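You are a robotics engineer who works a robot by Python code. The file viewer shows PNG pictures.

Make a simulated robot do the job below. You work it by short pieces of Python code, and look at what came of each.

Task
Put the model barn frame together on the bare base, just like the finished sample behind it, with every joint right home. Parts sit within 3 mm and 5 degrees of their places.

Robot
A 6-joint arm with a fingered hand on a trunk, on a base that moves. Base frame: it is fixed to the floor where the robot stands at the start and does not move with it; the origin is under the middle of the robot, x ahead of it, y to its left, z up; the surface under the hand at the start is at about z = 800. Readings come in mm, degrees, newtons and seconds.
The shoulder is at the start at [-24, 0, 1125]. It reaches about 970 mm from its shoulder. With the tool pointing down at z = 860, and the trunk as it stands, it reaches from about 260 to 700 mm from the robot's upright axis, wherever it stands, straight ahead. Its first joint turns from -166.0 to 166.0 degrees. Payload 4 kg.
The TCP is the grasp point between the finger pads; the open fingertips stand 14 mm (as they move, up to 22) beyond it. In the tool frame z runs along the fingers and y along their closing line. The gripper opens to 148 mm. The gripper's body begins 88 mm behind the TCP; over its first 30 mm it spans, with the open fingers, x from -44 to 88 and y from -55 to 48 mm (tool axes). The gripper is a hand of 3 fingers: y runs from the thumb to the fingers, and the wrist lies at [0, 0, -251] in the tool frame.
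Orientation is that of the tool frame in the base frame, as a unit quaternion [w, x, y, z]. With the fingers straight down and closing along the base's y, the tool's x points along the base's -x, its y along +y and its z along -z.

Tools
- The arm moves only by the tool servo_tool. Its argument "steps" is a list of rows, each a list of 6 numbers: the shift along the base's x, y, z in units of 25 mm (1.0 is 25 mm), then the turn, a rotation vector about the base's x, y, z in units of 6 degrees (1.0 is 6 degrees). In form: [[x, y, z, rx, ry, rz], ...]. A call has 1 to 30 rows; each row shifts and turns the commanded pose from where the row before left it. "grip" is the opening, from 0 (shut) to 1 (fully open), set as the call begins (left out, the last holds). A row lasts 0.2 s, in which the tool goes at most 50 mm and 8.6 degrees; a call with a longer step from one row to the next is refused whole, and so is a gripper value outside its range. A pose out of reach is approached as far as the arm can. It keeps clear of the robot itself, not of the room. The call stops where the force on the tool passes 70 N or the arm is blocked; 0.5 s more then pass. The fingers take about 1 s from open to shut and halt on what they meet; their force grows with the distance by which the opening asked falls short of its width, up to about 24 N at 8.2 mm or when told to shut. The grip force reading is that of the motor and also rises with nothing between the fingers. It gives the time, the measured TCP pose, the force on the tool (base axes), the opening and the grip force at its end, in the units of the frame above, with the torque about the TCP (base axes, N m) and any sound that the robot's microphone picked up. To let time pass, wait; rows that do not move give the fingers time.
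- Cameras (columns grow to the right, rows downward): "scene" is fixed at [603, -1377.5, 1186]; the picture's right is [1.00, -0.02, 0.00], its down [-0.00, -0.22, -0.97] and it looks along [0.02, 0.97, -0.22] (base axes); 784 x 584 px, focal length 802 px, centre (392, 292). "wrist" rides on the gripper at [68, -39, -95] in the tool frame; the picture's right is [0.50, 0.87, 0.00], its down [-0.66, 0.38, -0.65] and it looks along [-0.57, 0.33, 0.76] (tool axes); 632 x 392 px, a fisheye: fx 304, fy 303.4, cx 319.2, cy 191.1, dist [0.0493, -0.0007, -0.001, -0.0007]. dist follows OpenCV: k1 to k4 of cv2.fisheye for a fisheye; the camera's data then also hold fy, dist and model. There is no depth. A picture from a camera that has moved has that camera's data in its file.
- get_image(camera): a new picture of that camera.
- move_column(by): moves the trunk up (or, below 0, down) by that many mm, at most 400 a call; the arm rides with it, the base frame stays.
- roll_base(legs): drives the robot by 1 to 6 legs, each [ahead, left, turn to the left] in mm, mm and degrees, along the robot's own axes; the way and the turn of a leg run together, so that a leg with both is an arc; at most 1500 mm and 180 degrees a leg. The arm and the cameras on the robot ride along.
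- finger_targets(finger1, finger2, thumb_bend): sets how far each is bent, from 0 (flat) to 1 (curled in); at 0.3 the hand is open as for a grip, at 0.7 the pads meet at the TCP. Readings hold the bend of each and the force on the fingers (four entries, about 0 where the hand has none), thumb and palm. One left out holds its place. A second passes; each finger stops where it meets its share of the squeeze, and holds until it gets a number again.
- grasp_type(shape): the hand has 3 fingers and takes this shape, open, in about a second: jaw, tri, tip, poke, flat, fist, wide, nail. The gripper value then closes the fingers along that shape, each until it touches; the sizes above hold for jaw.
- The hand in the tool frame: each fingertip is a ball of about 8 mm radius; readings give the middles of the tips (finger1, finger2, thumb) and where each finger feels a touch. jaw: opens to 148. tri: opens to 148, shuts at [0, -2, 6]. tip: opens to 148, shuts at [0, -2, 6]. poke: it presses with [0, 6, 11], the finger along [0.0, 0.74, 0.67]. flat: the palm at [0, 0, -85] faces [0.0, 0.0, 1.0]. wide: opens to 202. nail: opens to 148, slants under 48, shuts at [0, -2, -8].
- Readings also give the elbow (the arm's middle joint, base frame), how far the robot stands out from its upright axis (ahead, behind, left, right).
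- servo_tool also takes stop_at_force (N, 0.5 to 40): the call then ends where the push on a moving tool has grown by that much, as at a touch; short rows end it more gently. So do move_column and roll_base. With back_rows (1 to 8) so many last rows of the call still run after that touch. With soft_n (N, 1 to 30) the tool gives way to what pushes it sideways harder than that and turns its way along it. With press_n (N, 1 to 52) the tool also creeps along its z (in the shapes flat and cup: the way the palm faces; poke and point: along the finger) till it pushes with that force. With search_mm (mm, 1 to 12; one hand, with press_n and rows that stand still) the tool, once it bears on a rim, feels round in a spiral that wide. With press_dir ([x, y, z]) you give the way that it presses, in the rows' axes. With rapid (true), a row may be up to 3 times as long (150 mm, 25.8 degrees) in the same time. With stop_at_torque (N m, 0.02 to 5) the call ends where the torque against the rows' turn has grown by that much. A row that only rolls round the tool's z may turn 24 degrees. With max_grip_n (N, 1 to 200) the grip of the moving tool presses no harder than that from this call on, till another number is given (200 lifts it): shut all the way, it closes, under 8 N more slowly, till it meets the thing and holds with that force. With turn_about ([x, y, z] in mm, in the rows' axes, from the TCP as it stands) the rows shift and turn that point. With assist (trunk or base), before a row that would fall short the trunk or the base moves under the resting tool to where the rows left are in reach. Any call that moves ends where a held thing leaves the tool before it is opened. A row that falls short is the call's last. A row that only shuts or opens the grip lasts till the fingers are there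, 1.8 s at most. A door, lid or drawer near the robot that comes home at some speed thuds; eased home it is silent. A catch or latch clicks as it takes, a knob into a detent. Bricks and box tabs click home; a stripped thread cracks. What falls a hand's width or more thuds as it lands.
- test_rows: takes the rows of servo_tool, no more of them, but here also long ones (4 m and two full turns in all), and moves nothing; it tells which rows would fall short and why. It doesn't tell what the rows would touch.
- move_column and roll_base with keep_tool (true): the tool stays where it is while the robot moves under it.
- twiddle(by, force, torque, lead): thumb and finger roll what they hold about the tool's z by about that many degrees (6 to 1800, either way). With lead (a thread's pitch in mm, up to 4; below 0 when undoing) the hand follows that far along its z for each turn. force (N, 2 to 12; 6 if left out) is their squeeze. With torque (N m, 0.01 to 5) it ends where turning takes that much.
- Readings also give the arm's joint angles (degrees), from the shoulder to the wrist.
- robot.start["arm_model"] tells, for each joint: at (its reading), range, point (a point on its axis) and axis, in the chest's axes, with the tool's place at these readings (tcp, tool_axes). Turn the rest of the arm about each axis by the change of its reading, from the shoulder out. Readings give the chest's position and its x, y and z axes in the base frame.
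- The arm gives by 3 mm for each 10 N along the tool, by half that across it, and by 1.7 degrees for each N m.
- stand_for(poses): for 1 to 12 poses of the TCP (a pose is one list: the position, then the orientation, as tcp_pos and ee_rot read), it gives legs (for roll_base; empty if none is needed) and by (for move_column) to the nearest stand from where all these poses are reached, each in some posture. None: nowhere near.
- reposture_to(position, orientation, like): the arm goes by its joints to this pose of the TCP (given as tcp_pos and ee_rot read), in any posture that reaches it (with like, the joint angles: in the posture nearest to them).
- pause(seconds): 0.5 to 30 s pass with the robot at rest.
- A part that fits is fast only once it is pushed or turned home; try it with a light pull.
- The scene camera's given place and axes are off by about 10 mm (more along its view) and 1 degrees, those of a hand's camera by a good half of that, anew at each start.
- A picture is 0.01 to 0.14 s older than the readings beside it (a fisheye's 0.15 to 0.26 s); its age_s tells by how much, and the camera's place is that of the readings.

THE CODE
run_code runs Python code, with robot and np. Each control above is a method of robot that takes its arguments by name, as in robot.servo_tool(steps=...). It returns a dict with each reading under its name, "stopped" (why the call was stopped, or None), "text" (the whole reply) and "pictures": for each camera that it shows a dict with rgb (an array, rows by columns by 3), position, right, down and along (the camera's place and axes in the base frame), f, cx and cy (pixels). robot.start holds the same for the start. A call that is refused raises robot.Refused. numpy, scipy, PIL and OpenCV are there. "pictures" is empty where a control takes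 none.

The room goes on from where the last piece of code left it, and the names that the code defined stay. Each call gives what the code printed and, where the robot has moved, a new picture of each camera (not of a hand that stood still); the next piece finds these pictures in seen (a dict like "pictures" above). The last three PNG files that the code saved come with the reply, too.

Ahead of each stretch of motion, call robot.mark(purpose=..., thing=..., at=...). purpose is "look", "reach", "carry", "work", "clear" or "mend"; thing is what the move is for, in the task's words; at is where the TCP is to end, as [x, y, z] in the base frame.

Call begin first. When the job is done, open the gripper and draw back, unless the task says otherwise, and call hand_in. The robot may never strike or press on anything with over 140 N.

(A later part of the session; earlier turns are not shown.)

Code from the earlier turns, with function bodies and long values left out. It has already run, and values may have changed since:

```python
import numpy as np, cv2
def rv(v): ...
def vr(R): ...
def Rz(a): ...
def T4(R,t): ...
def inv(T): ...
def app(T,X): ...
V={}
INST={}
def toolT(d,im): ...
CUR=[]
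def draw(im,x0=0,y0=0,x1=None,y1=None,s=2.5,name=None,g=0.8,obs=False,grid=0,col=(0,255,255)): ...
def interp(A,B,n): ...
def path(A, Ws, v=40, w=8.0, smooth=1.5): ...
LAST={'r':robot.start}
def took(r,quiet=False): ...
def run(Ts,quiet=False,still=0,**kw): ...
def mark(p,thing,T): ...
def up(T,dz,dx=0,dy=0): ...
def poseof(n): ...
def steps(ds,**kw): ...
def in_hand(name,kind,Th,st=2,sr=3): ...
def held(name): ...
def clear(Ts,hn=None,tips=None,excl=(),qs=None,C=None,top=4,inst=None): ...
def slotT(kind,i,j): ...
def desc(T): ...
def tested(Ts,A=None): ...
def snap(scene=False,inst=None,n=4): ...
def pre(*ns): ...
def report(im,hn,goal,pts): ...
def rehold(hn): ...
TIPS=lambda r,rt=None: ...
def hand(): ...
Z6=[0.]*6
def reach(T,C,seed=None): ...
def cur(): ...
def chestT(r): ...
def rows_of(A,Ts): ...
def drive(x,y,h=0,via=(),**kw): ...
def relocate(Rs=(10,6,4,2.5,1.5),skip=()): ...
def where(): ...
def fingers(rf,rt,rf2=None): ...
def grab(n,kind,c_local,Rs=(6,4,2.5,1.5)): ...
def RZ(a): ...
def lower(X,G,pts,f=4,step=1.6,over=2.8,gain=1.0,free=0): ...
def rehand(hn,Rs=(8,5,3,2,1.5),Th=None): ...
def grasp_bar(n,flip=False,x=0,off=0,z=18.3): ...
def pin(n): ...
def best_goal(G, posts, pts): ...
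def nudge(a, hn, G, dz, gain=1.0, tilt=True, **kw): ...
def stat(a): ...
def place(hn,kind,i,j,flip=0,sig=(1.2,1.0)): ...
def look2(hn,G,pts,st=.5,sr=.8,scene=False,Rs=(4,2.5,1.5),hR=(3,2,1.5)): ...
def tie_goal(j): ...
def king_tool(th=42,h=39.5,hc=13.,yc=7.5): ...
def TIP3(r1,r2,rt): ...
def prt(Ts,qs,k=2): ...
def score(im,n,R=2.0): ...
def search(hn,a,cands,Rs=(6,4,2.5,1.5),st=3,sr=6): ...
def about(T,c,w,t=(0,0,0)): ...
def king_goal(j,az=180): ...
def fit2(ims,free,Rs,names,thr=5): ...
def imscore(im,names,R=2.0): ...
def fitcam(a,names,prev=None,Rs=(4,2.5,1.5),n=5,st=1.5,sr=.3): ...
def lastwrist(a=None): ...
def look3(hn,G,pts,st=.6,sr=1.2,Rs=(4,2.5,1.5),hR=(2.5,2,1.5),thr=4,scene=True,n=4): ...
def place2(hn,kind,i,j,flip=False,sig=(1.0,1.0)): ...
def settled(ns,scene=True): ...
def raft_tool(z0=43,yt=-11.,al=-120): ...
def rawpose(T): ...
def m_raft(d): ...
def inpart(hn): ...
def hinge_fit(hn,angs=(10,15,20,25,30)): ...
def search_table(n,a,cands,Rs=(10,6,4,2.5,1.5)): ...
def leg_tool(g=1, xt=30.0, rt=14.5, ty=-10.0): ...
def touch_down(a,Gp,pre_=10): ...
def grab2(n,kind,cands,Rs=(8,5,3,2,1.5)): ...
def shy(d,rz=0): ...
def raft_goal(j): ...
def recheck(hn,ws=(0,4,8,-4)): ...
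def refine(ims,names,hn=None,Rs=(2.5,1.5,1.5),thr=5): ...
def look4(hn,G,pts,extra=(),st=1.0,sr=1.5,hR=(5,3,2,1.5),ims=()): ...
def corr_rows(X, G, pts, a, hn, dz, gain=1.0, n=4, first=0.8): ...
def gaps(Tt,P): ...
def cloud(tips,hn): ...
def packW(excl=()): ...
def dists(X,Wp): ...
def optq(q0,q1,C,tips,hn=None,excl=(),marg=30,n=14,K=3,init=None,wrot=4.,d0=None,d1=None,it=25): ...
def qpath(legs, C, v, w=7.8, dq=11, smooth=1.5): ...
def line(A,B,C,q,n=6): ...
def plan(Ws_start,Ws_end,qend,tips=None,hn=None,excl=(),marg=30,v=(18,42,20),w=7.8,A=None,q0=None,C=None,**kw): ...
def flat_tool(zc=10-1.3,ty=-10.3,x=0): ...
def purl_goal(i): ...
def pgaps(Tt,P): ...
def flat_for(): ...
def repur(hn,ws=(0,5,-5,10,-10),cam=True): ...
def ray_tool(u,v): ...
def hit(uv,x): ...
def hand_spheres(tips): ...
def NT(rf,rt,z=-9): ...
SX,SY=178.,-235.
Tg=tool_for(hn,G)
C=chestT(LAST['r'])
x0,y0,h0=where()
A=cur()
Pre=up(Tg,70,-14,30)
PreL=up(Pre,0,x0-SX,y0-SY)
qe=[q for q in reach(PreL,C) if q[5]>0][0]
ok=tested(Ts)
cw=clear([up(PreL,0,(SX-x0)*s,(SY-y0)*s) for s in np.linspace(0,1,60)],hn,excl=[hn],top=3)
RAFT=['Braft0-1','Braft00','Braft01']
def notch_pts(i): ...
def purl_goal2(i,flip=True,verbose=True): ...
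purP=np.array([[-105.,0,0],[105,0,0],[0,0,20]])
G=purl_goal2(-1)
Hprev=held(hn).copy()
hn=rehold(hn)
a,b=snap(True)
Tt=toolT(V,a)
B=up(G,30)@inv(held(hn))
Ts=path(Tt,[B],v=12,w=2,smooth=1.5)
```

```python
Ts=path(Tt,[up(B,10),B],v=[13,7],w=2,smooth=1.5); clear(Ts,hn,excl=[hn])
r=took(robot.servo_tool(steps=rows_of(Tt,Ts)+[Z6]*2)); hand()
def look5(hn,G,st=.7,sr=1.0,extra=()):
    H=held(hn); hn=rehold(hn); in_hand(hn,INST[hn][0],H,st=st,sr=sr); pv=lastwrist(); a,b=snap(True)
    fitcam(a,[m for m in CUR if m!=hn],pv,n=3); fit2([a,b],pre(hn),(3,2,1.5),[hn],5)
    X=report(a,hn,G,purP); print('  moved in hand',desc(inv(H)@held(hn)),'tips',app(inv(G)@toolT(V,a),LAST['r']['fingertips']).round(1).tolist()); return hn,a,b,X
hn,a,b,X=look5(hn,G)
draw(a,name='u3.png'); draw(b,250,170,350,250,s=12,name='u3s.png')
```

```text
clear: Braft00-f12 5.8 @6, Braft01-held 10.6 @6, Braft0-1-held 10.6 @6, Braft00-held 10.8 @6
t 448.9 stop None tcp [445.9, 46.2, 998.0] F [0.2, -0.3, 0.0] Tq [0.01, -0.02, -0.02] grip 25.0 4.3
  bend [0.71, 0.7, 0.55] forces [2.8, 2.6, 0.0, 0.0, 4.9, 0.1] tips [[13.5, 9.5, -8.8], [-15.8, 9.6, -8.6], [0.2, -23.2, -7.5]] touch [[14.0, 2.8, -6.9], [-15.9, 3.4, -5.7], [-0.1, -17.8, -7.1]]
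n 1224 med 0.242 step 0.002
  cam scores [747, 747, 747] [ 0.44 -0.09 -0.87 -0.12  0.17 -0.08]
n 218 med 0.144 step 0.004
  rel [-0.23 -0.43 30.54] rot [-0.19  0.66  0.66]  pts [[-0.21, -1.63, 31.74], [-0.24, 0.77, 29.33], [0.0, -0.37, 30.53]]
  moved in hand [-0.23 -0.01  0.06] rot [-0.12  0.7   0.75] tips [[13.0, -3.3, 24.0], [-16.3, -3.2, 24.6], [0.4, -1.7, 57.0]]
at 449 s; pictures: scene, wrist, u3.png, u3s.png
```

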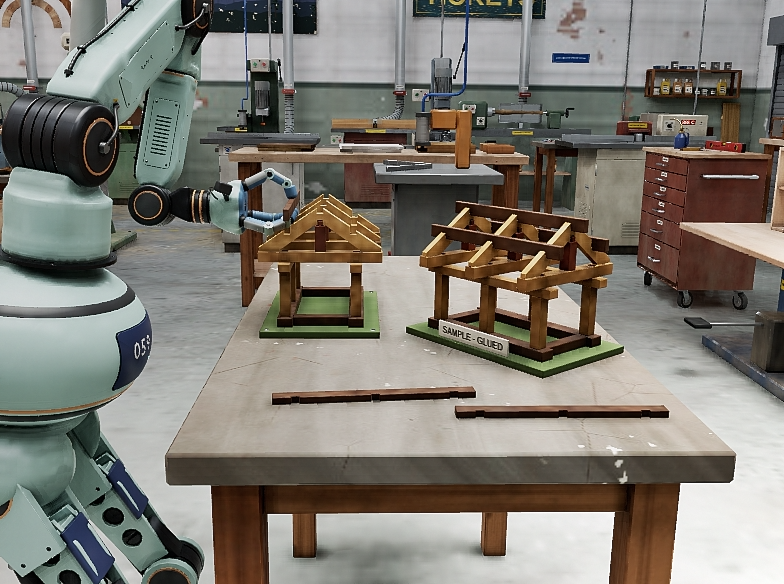

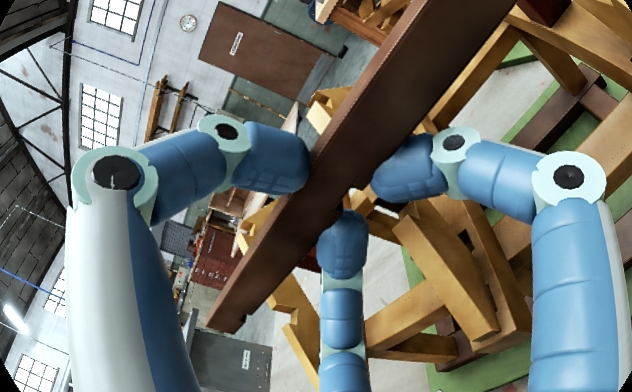

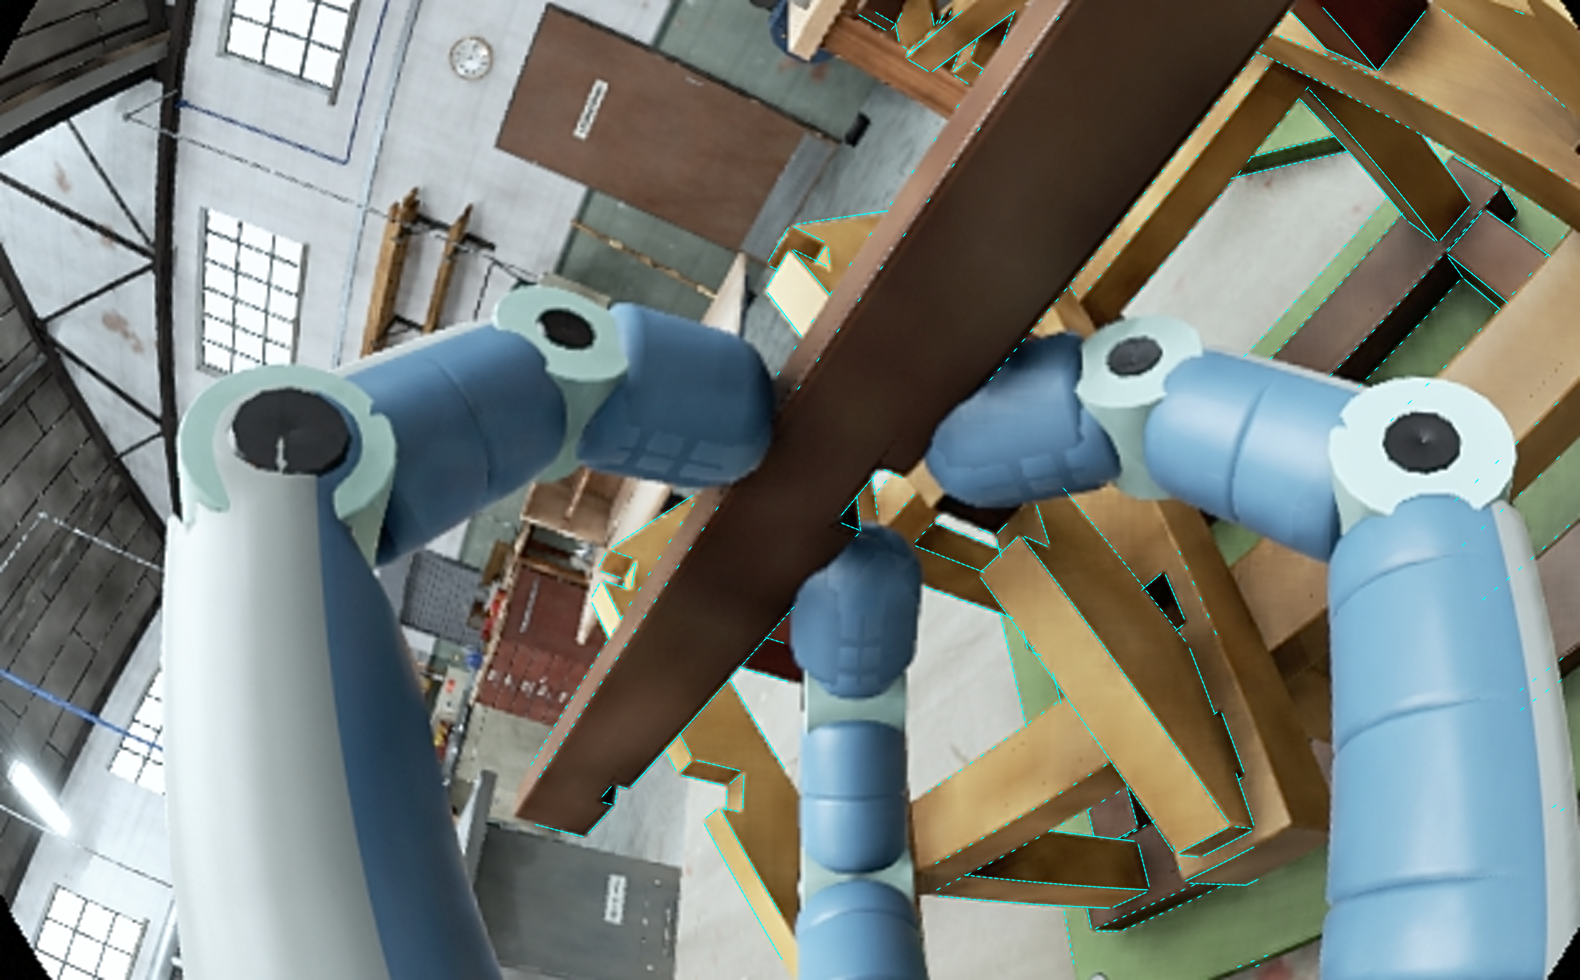

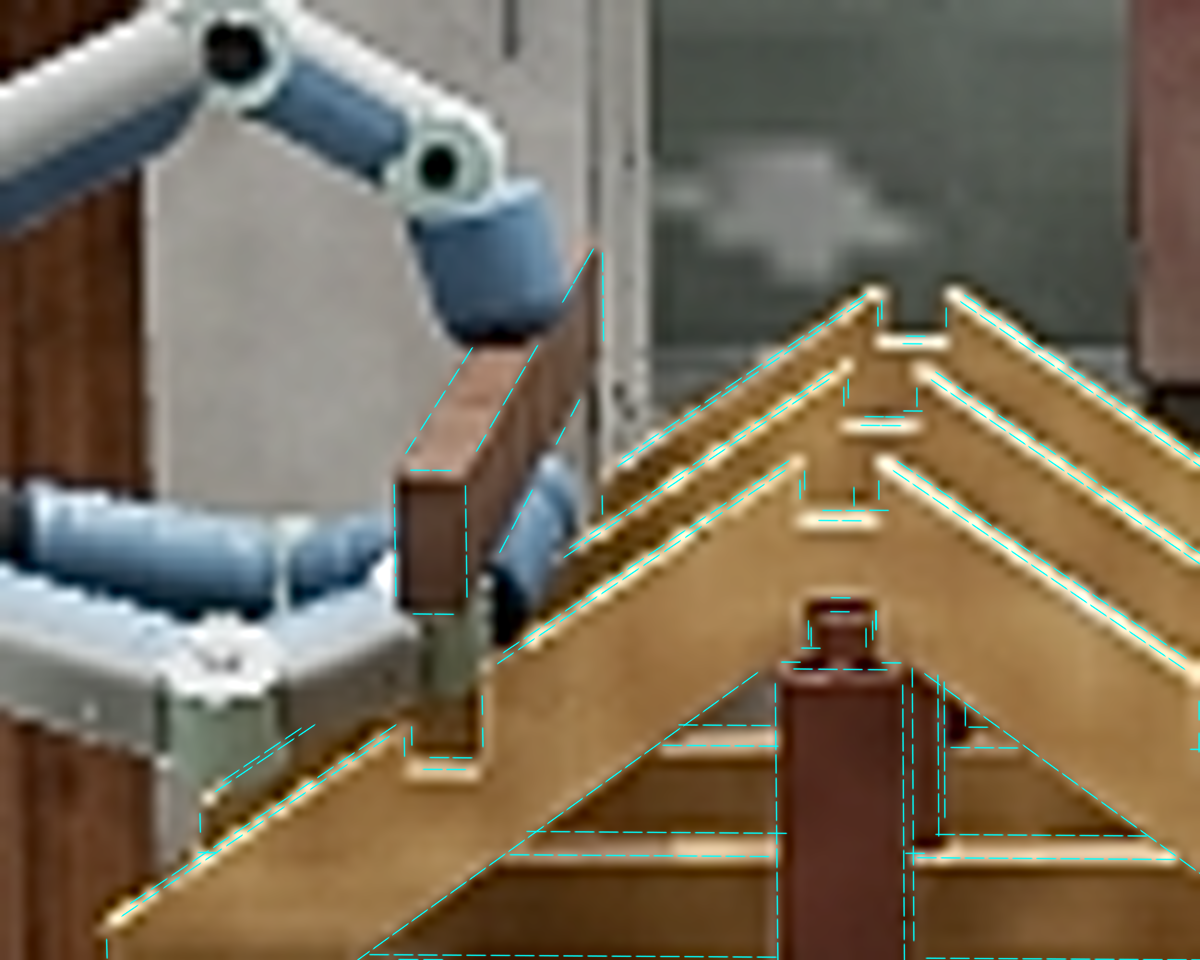

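```python
def to_rel(a,hn,G,pts,v=4,still=2,gain=1.,**kw):
    # bring the held part through the given offsets (x,y,z in the goal's frame), square to the goal
    Tt=toolT(V,a); X=inv(G)@INST[hn][1](V,a); R=rv(vr(X[:3,:3])*(1-gain)); Hi=inv(held(hn)); Ts=[]; P=Tt
    for p in pts:
        B=G@T4(R,p)@Hi; n=max(1,int(np.ceil(np.linalg.norm(B[:3,3]-P[:3,3])/v))); Ts+=interp(P,B,n); P=B
    return took(robot.servo_tool(steps=rows_of(Tt,Ts)+[Z6]*still,**kw))
r=to_rel(a,hn,G,[[0.2,-1.9,26],[0.2,-1.9,14]],v=3.5,stop_at_force=2.5); hand()
hn,a,b,X=look5(hn,G)
draw(a,180,100,480,380,s=4.5,name='u3.png'); draw(b,250,170,350,250,s=12,name='u3s.png')
```

```text
t 450.7 stop None tcp [444.8, 45.0, 981.2] F [0.1, 0.2, -0.1] Tq [0.0, 0.02, -0.05] grip 25.0 3.8
  bend [0.71, 0.7, 0.55] forces [2.9, 2.7, 0.0, 0.0, 4.8, 0.0] tips [[13.5, 9.5, -8.8], [-15.8, 9.6, -8.6], [0.2, -23.2, -7.5]] touch [[13.2, 2.5, -7.4], [-16.1, 2.4, -6.0], [0.0, -17.1, -8.5]]
n 1354 med 0.299 step 0.004
  cam scores [742, 741, 739] [-1.23  0.03 -0.7  -0.18  0.13 -0.02]
n 204 med 0.179 step 0.002
  rel [-0.74 -1.99 13.77] rot [-0.44  0.16  0.12]  pts [[-0.74, -2.22, 14.06], [-0.74, -1.77, 13.48], [-0.69, -1.84, 13.77]]
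  moved in hand [-0.09 -0.06  0.04] rot [-0.22 -0.06 -0.04] tips [[12.6, -4.9, 7.3], [-16.7, -4.6, 7.6], [-0.2, -3.2, 40.2]]
at 451 s; pictures: scene, wrist, u3.png, u3s.png
```

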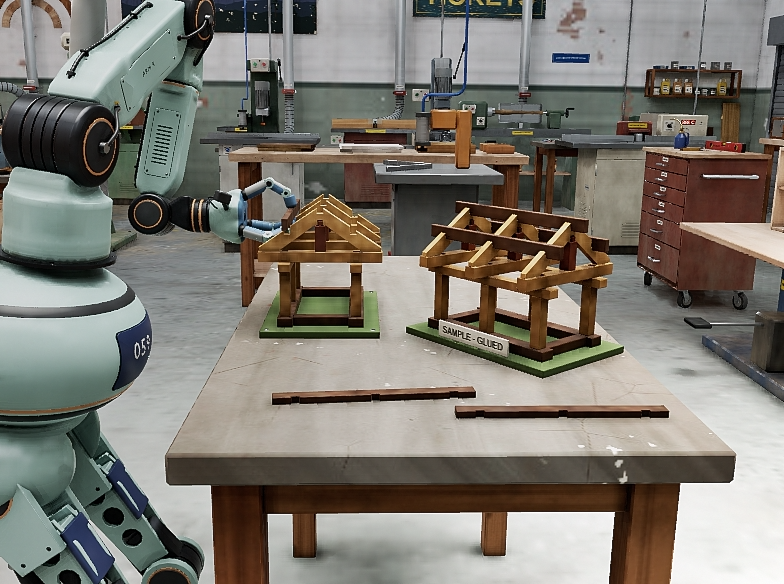

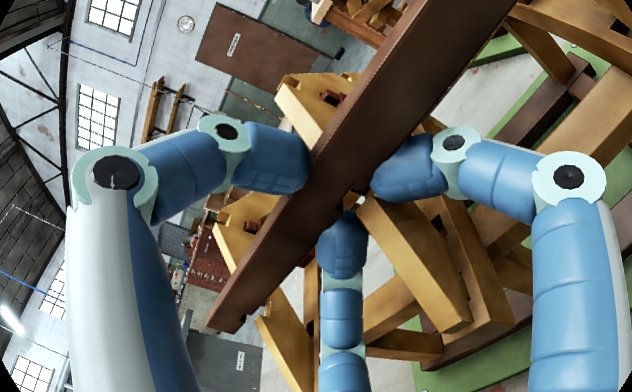

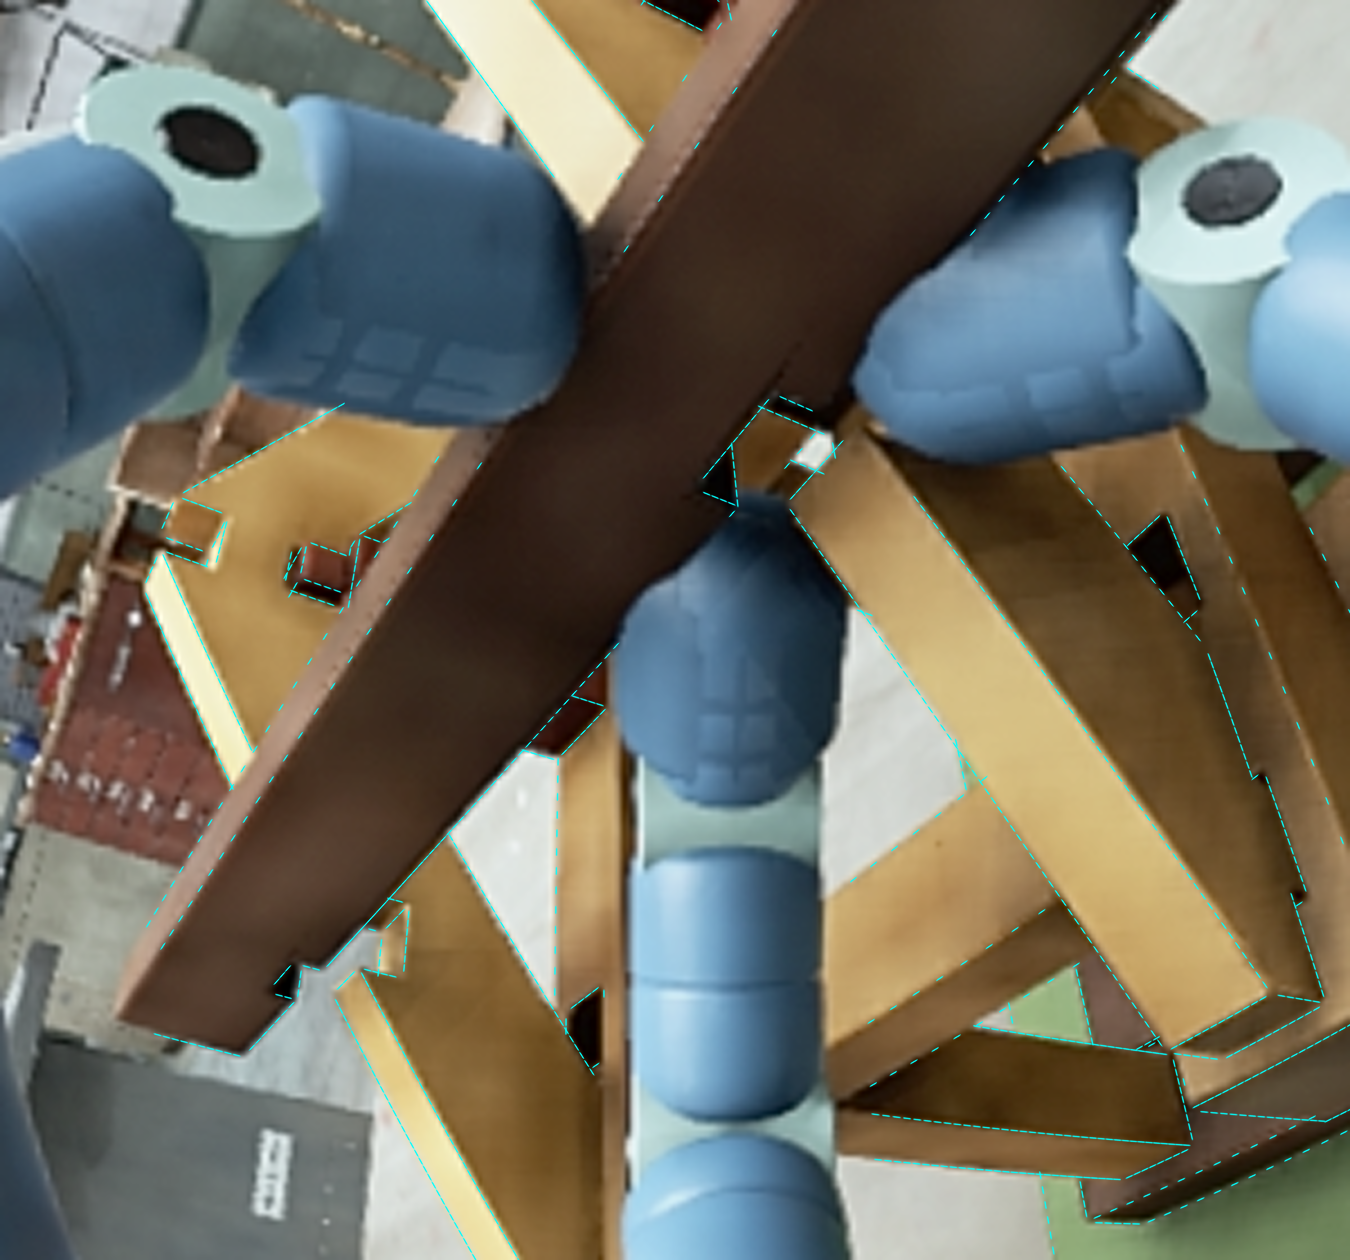

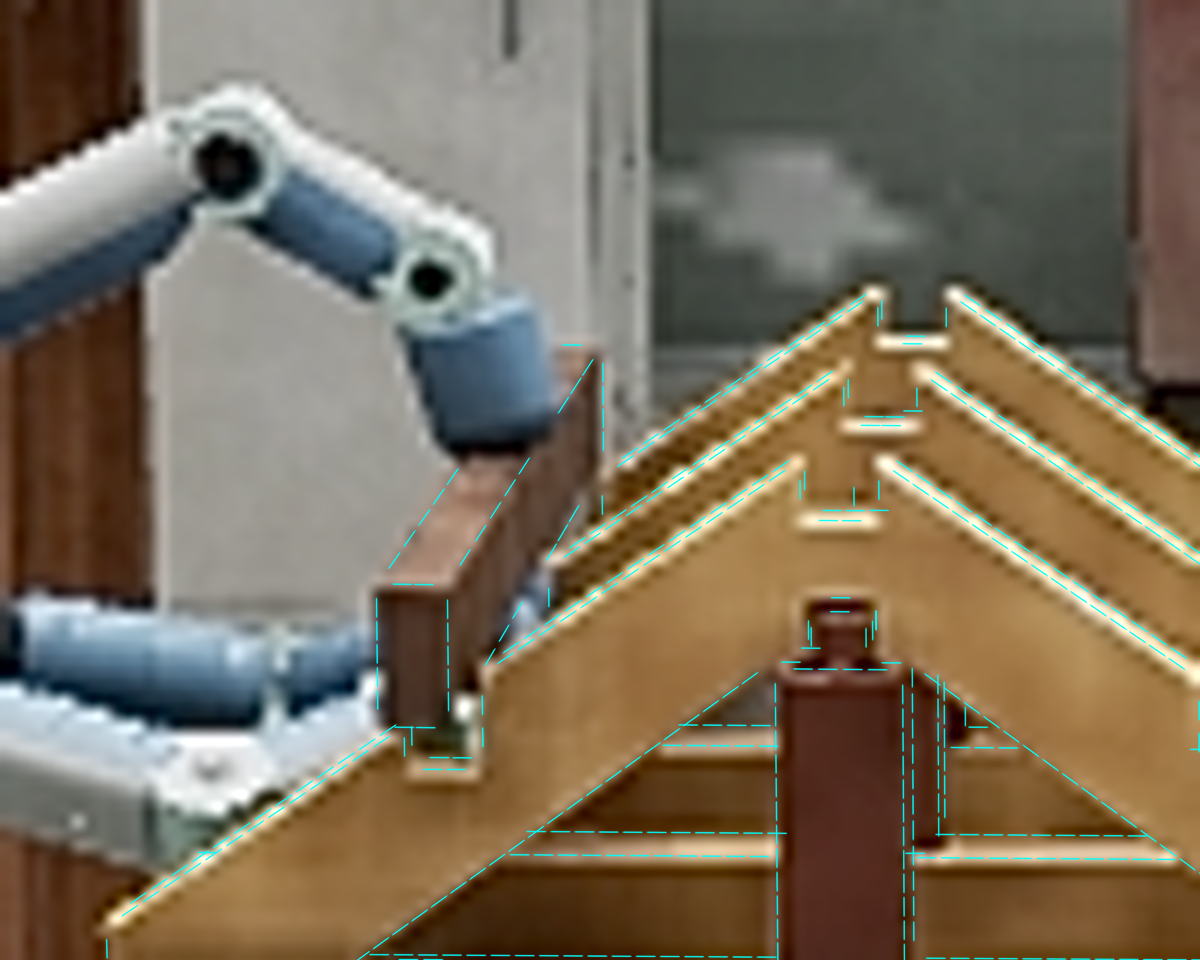

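```python
r=to_rel(a,hn,G,[[0.1,-0.8,12],[0.1,0.35,11],[0.1,0.3,6]],v=1.5,stop_at_force=2.5); hand()
hn,a,b,X=look5(hn,G)
draw(a,180,100,480,380,s=4.5,name='u3.png'); draw(b,250,170,350,250,s=12,name='u3s.png')
```

```text
t 452.9 stop None tcp [448.4, 45.4, 971.7] F [-0.9, -0.3, 0.1] Tq [-0.02, 0.0, -0.02] grip 25.1 3.9
  bend [0.71, 0.7, 0.55] forces [3.0, 2.7, 0.0, 0.1, 5.0, 0.1] tips [[13.5, 9.5, -8.8], [-15.8, 9.6, -8.6], [0.2, -23.2, -7.5]] touch [[14.2, 3.4, -7.3], [-15.8, 3.3, -7.2], [0.1, -17.1, -7.6]]
n 1323 med 0.322 step 0.002
  cam scores [676, 675, 672] [-0.17 -0.72 -1.3  -0.15  0.1   0.05]
n 189 med 0.122 step 0.005
  rel [0.42 0.99 5.29] rot [ 0.02 -0.21  0.01]  pts [[0.42, 0.97, 4.9], [0.42, 1.01, 5.68], [0.34, 0.98, 5.29]]
  moved in hand [-0.15 -0.13 -0.1 ] rot [-0.08  0.1   0.43] tips [[13.9, -1.8, -1.0], [-15.4, -1.3, -0.9], [0.9, -0.3, 31.8]]
at 453 s; pictures: scene, wrist, u3.png, u3s.png
```

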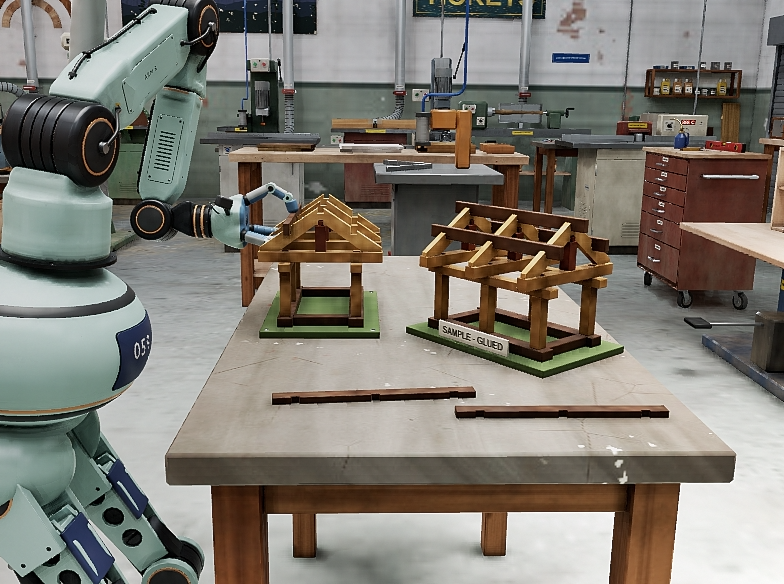

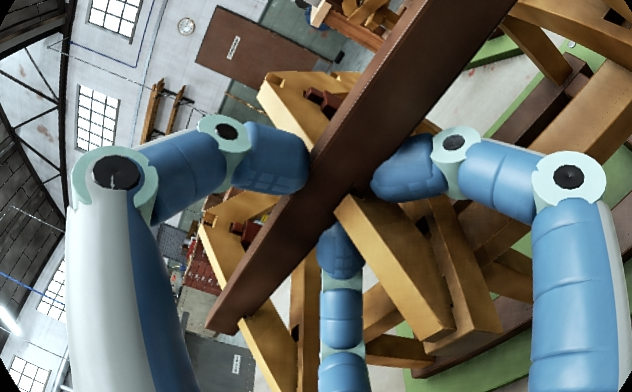

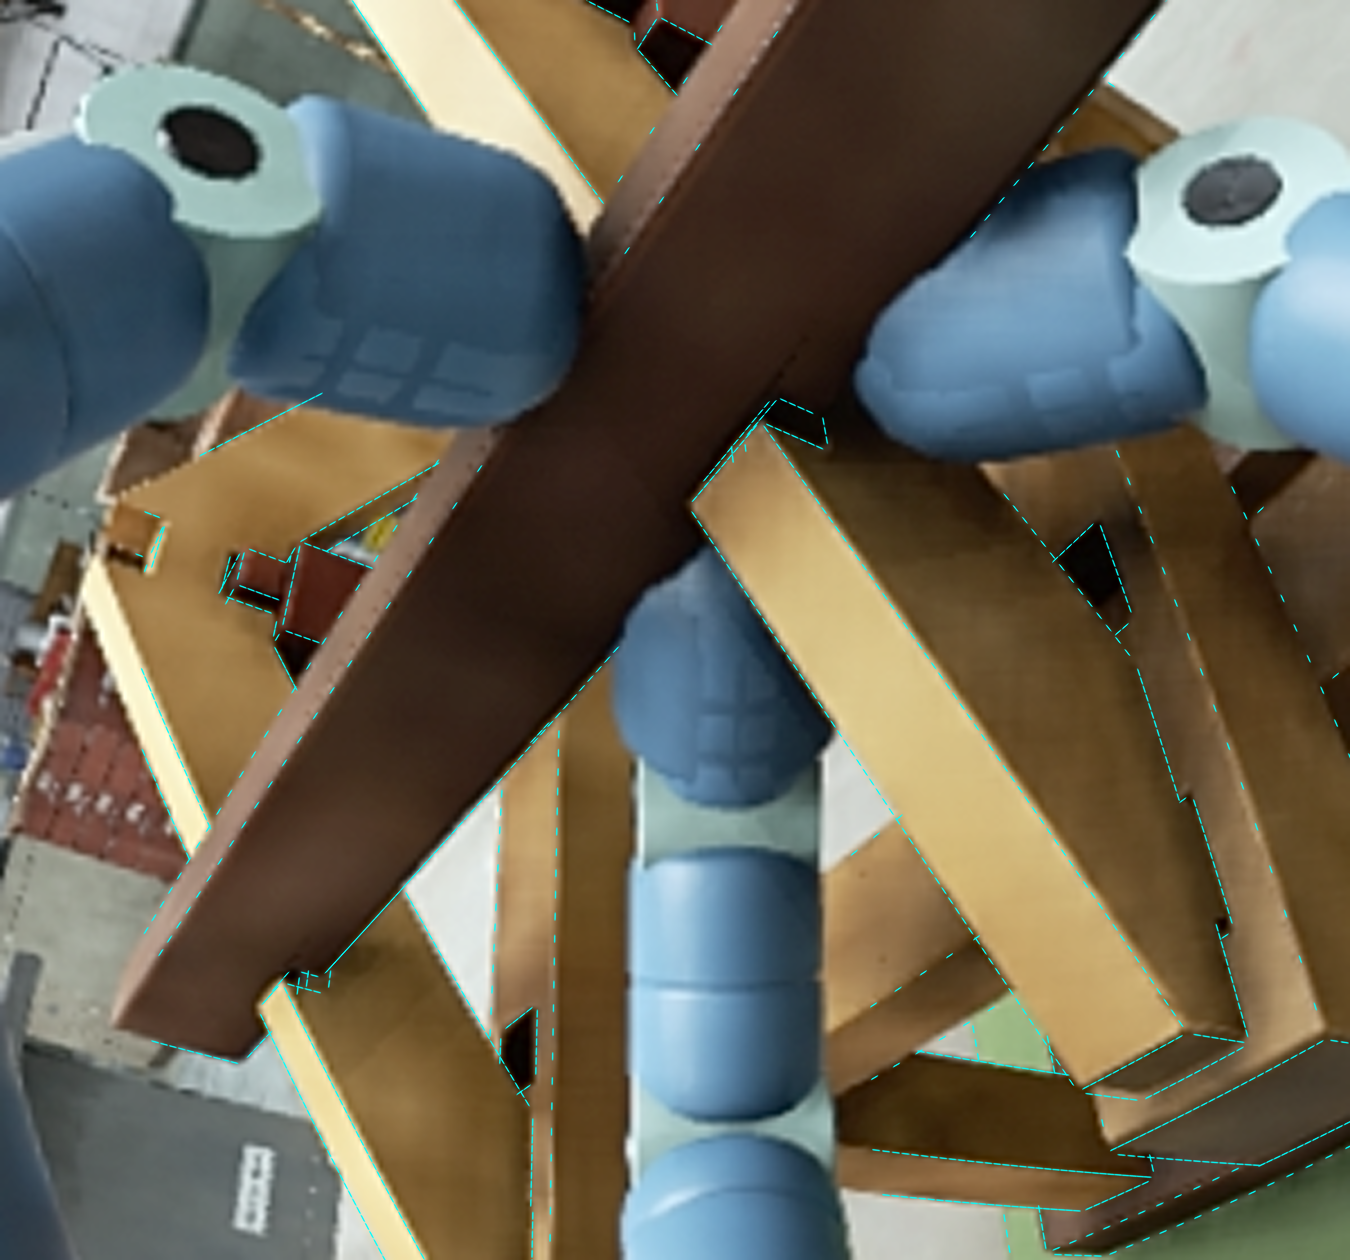

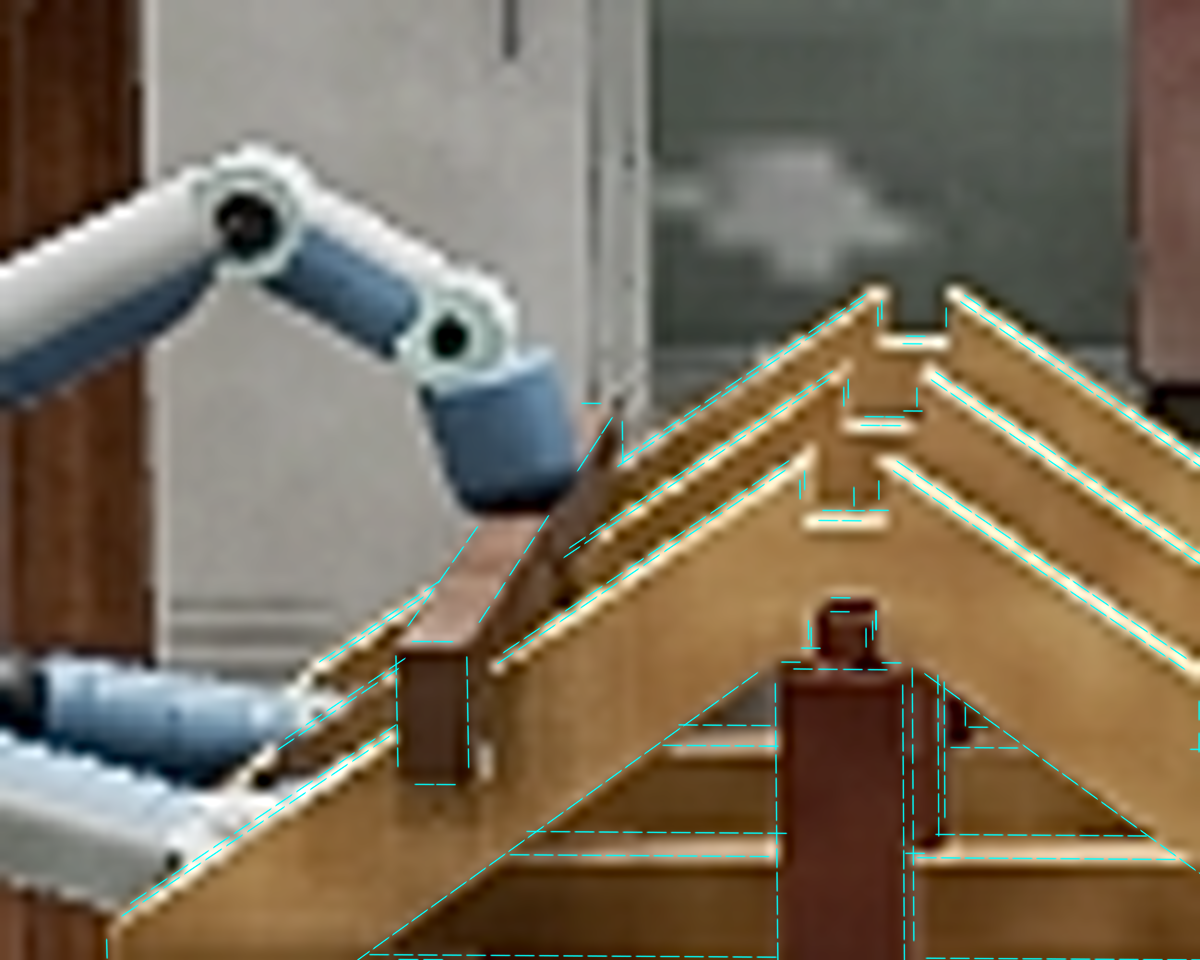

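```python
r=to_rel(a,hn,G,[[0.0,0.1,4.8],[0.0,0.1,1.0]],v=1.0,gain=.5,stop_at_force=2.0); hand()
hn,a,b,X=look5(hn,G)
draw(a,180,100,480,380,s=4.5,name='u3.png'); draw(b,250,170,350,250,s=12,name='u3s.png')
```

```text
t 454.7 stop None tcp [446.6, 45.2, 969.2] F [0.3, 0.7, 0.6] Tq [0.0, -0.01, -0.02] grip 25.1 4.1
  bend [0.71, 0.7, 0.55] forces [2.9, 2.7, 0.1, 0.1, 5.0, 0.1] tips [[13.5, 9.5, -8.8], [-15.8, 9.6, -8.6], [0.2, -23.2, -7.5]] touch [[13.6, 3.3, -7.6], [-15.5, 3.5, -5.5], [-0.2, -17.4, -7.4]]
n 1245 med 0.302 step 0.003
  cam scores [669, 669, 666] [-0.16 -0.29 -0.28 -0.23  0.12  0.03]
n 176 med 0.11 step 0.0
  rel [-0.01  0.31  1.24] rot [-0.32 -0.11  0.09]  pts [[-0.01, 0.15, 1.04], [-0.01, 0.47, 1.43], [-0.04, 0.42, 1.24]]
  moved in hand [ 0.12  0.08 -0.05] rot [-0.27  0.12  0.05] tips [[13.4, -2.6, -5.0], [-15.9, -2.1, -4.9], [0.3, -1.1, 27.8]]
at 455 s; pictures: scene, wrist, u3.png, u3s.png
```

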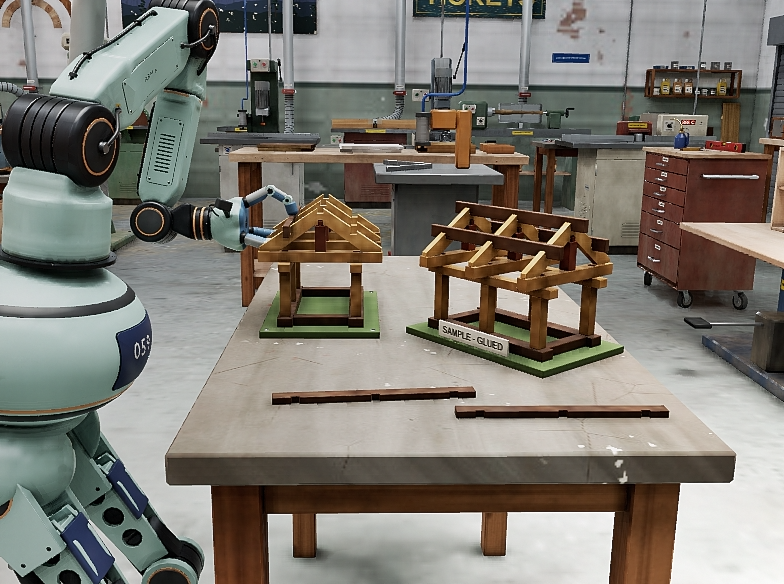

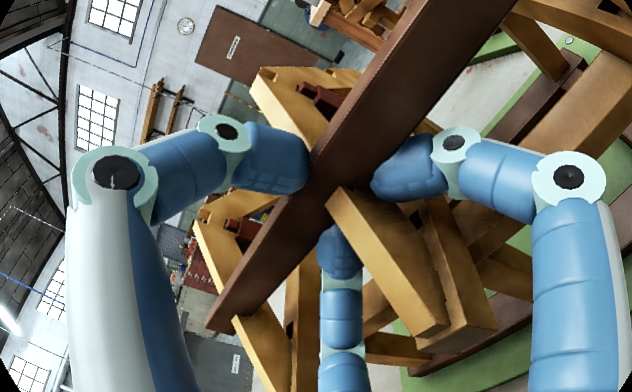

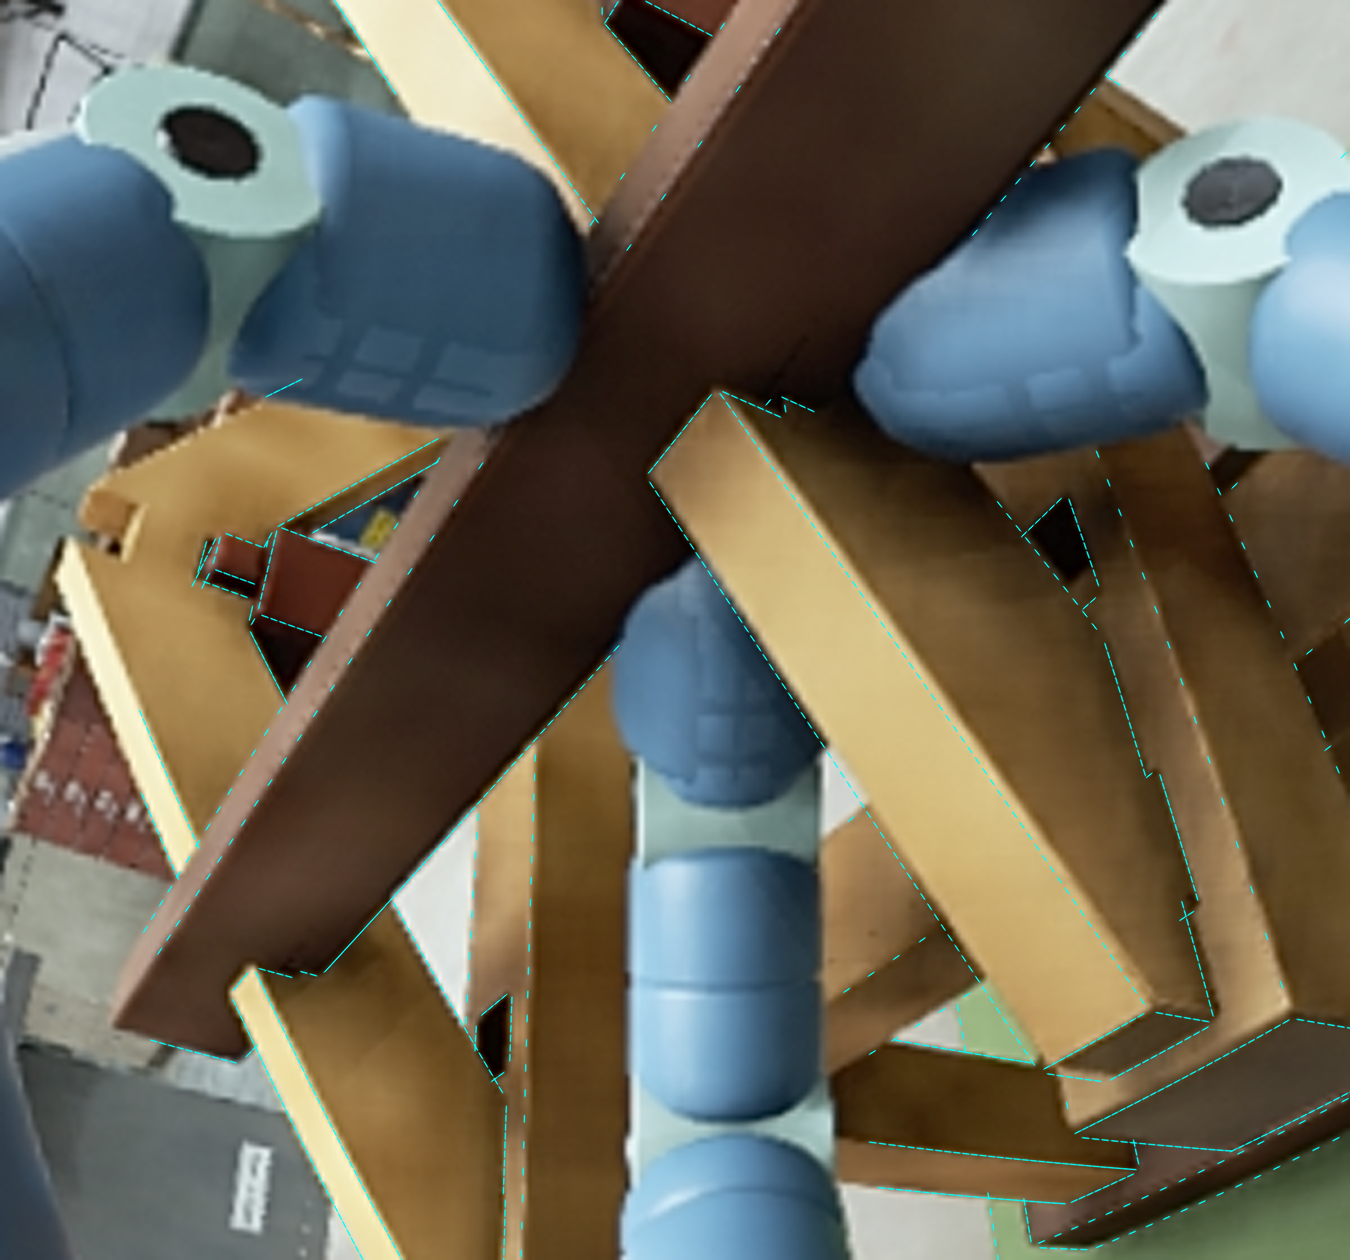

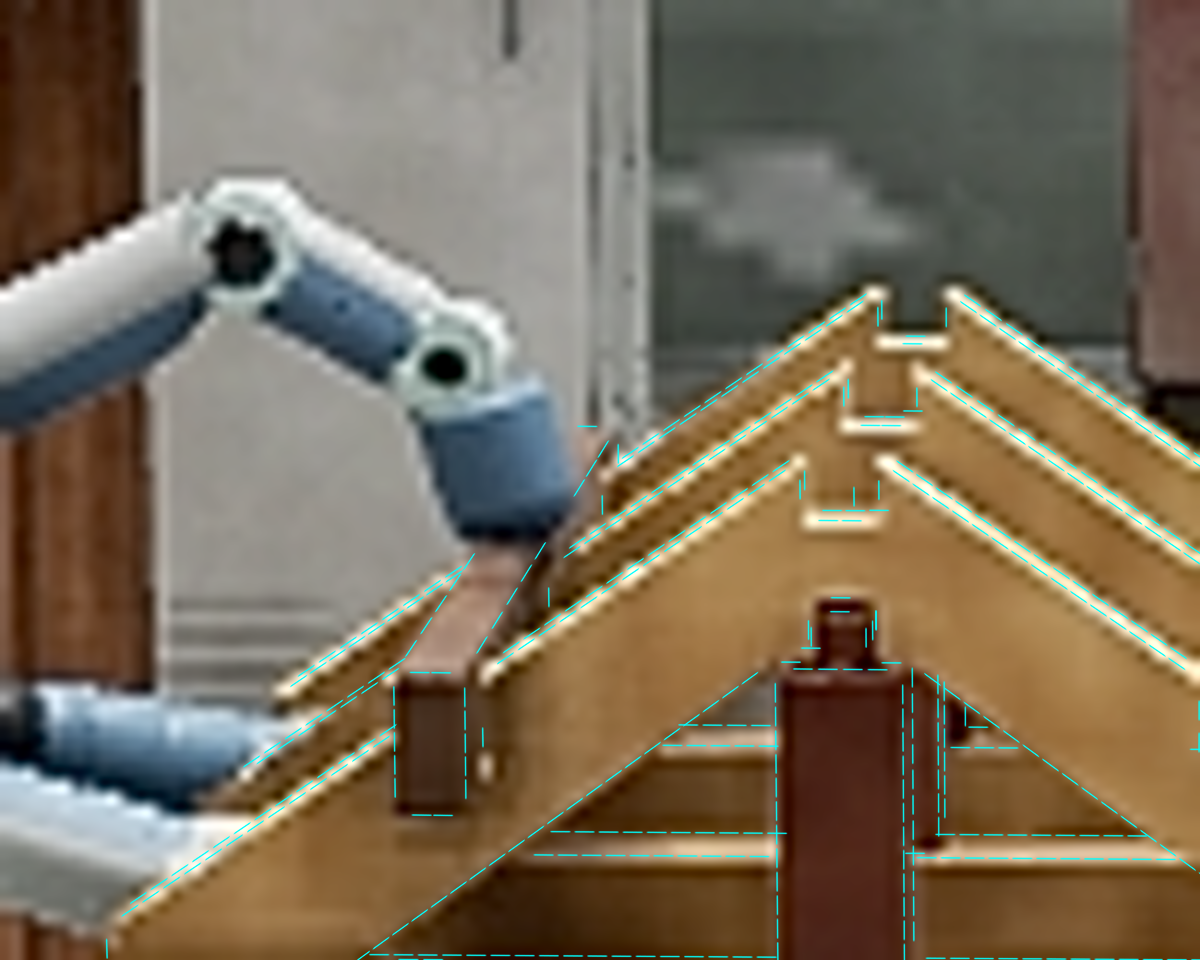

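```python
def top_tool(s,side,yc=0.,zt=13.):
    # tool down over the purlin; side=+1: fingers on the part's +y side
    y=np.array([0,side,0.]); z=np.array([0,0,-1.]); return T4(np.array([np.cross(y,z),y,z]).T,np.array([s,0,zt+6.3])-y*yc)
Gfar=purl_goal2(1,verbose=False); C=chestT(LAST['r'])
for nm,s,side in (('left bay, fingers +x',-52.5,1),('right bay, fingers -x',52.5,-1)):
    for rf,rt,yc in ((20,10.5,0),(26,19,-3),(30,17,-1),(16,12.5,-2),(23,20,-4)):
        Tk=top_tool(s,side,yc,13.5); print(nm,rf,rt)
        for Gx in (G,Gfar): clear([Gx@Tk],tips=TIPS(rf,rt),excl=[hn],top=2)
    print(reach(G@Tk,C),reach(Gfar@Tk,C))
```

```text
left bay, fingers +x 20 10.5
  clear: Braft01-f11 4.4 @0, Braft00-f21 4.4 @0
  clear: Braft01-f12 16.2 @0, Braft00-f21 16.3 @0
left bay, fingers +x 26 19
  clear: Braft01-f11 -0.9 @0, Braft00-f21 -0.8 @0
  clear: Braft01-f12 14.9 @0, Braft00-f22 14.9 @0
left bay, fingers +x 30 17
  clear: Braft01-f11 -2.9 @0, Braft00-f21 -2.8 @0
  clear: Braft01-f12 12.2 @0, Braft00-f22 12.4 @0
left bay, fingers +x 16 12.5
  clear: Braft01-f11 7.0 @0, Braft00-f21 7.0 @0
  clear: Braft01-f11 18.5 @0, Braft00-f21 18.6 @0
left bay, fingers +x 23 20
  clear: Braft01-f11 1.1 @0, Braft00-f21 1.1 @0
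  clear: Braft01-f12 16.3 @0, Braft00-f22 16.4 @0
[[-50, 17, 0, 115, -8, 44, 54]] [[-41, 26, 0, 98, -6, 51, 43]]
right bay, fingers -x 20 10.5
  clear: Braft0-1-f11 16.6 @0, Braft00-f21 16.8 @0
  clear: Braft0-1-f11 4.6 @0, Braft00-f21 4.9 @0
right bay, fingers -x 26 19
  clear: Braft0-1-f12 15.3 @0, Braft00-f22 15.5 @0
  clear: Braft0-1-f11 -0.7 @0, Braft00-f21 -0.3 @0
right bay, fingers -x 30 17
  clear: Braft0-1-f12 12.7 @0, Braft00-f22 13.0 @0
  clear: Braft0-1-f11 -2.7 @0, Braft00-f21 -2.5 @0
right bay, fingers -x 16 12.5
  clear: Braft0-1-f11 18.9 @0, Braft00-f21 19.2 @0
  clear: Braft0-1-f11 7.2 @0, Braft00-f21 7.5 @0
right bay, fingers -x 23 20
  clear: Braft0-1-f12 16.7 @0, Braft00-f22 17.0 @0
  clear: Braft0-1-f11 1.3 @0, Braft00-f21 1.6 @0
[[-39, 7, 0, 129, -8, 39, -136]] [[-31, 17, 0, 111, -5, 45, -147]]
at 455 s; pictures: none, as the robot has not moved
```

```python
mark('clear','purlin',cur())
r=took(robot.servo_tool(steps=[Z6]*4,grip=44/148,max_grip_n=200)); hand()
n=place2(hn,'purlin',-1,0,flip=True); print(n)
pv=lastwrist(); a,b=snap(True); fitcam(a,[m for m in CUR if m!=n],pv,n=3); refine([a,b],[n])
print('tips',app(inv(poseof(n))@toolT(V,a),LAST['r']['fingertips']).round(1).tolist())
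draw(a,180,100,480,380,s=4.5,name='u3.png'); draw(b,250,170,350,250,s=12,name='u3s.png')
```

```text
t 456.3 stop None tcp [446.6, 45.2, 969.2] F [-0.9, 0.5, -1.2] Tq [0.03, -0.02, -0.03] grip 43.1 0.1
  bend [0.62, 0.62, 0.51] forces [0.1, 0.0, 0.0, 0.0, 0.0, 0.0] tips [[25.7, 14.4, -8.1], [-25.7, 14.8, -8.9], [-0.4, -30.5, -7.7]] touch None
Bpurlin-10
n 1402 med 0.321 step 0.002
  cam scores [744, 743, 743] [-0.16 -0.34 -0.3  -0.25  0.14  0.02]
n 4512 med 0.181 step 0.008
n 4498 med 0.181 step 0.001
   Bpurlin-10 [ 0.04 -0.44  0.19 -0.03  0.03 -0.24] [0.16, 0.18, 0.08, 0.63, 0.05, 0.06]
tips [[25.3, -2.1, -10.1], [-26.1, -2.3, -10.2], [-0.5, -1.3, 34.9]]
at 456 s; pictures: scene, wrist, u3.png, u3s.png
```

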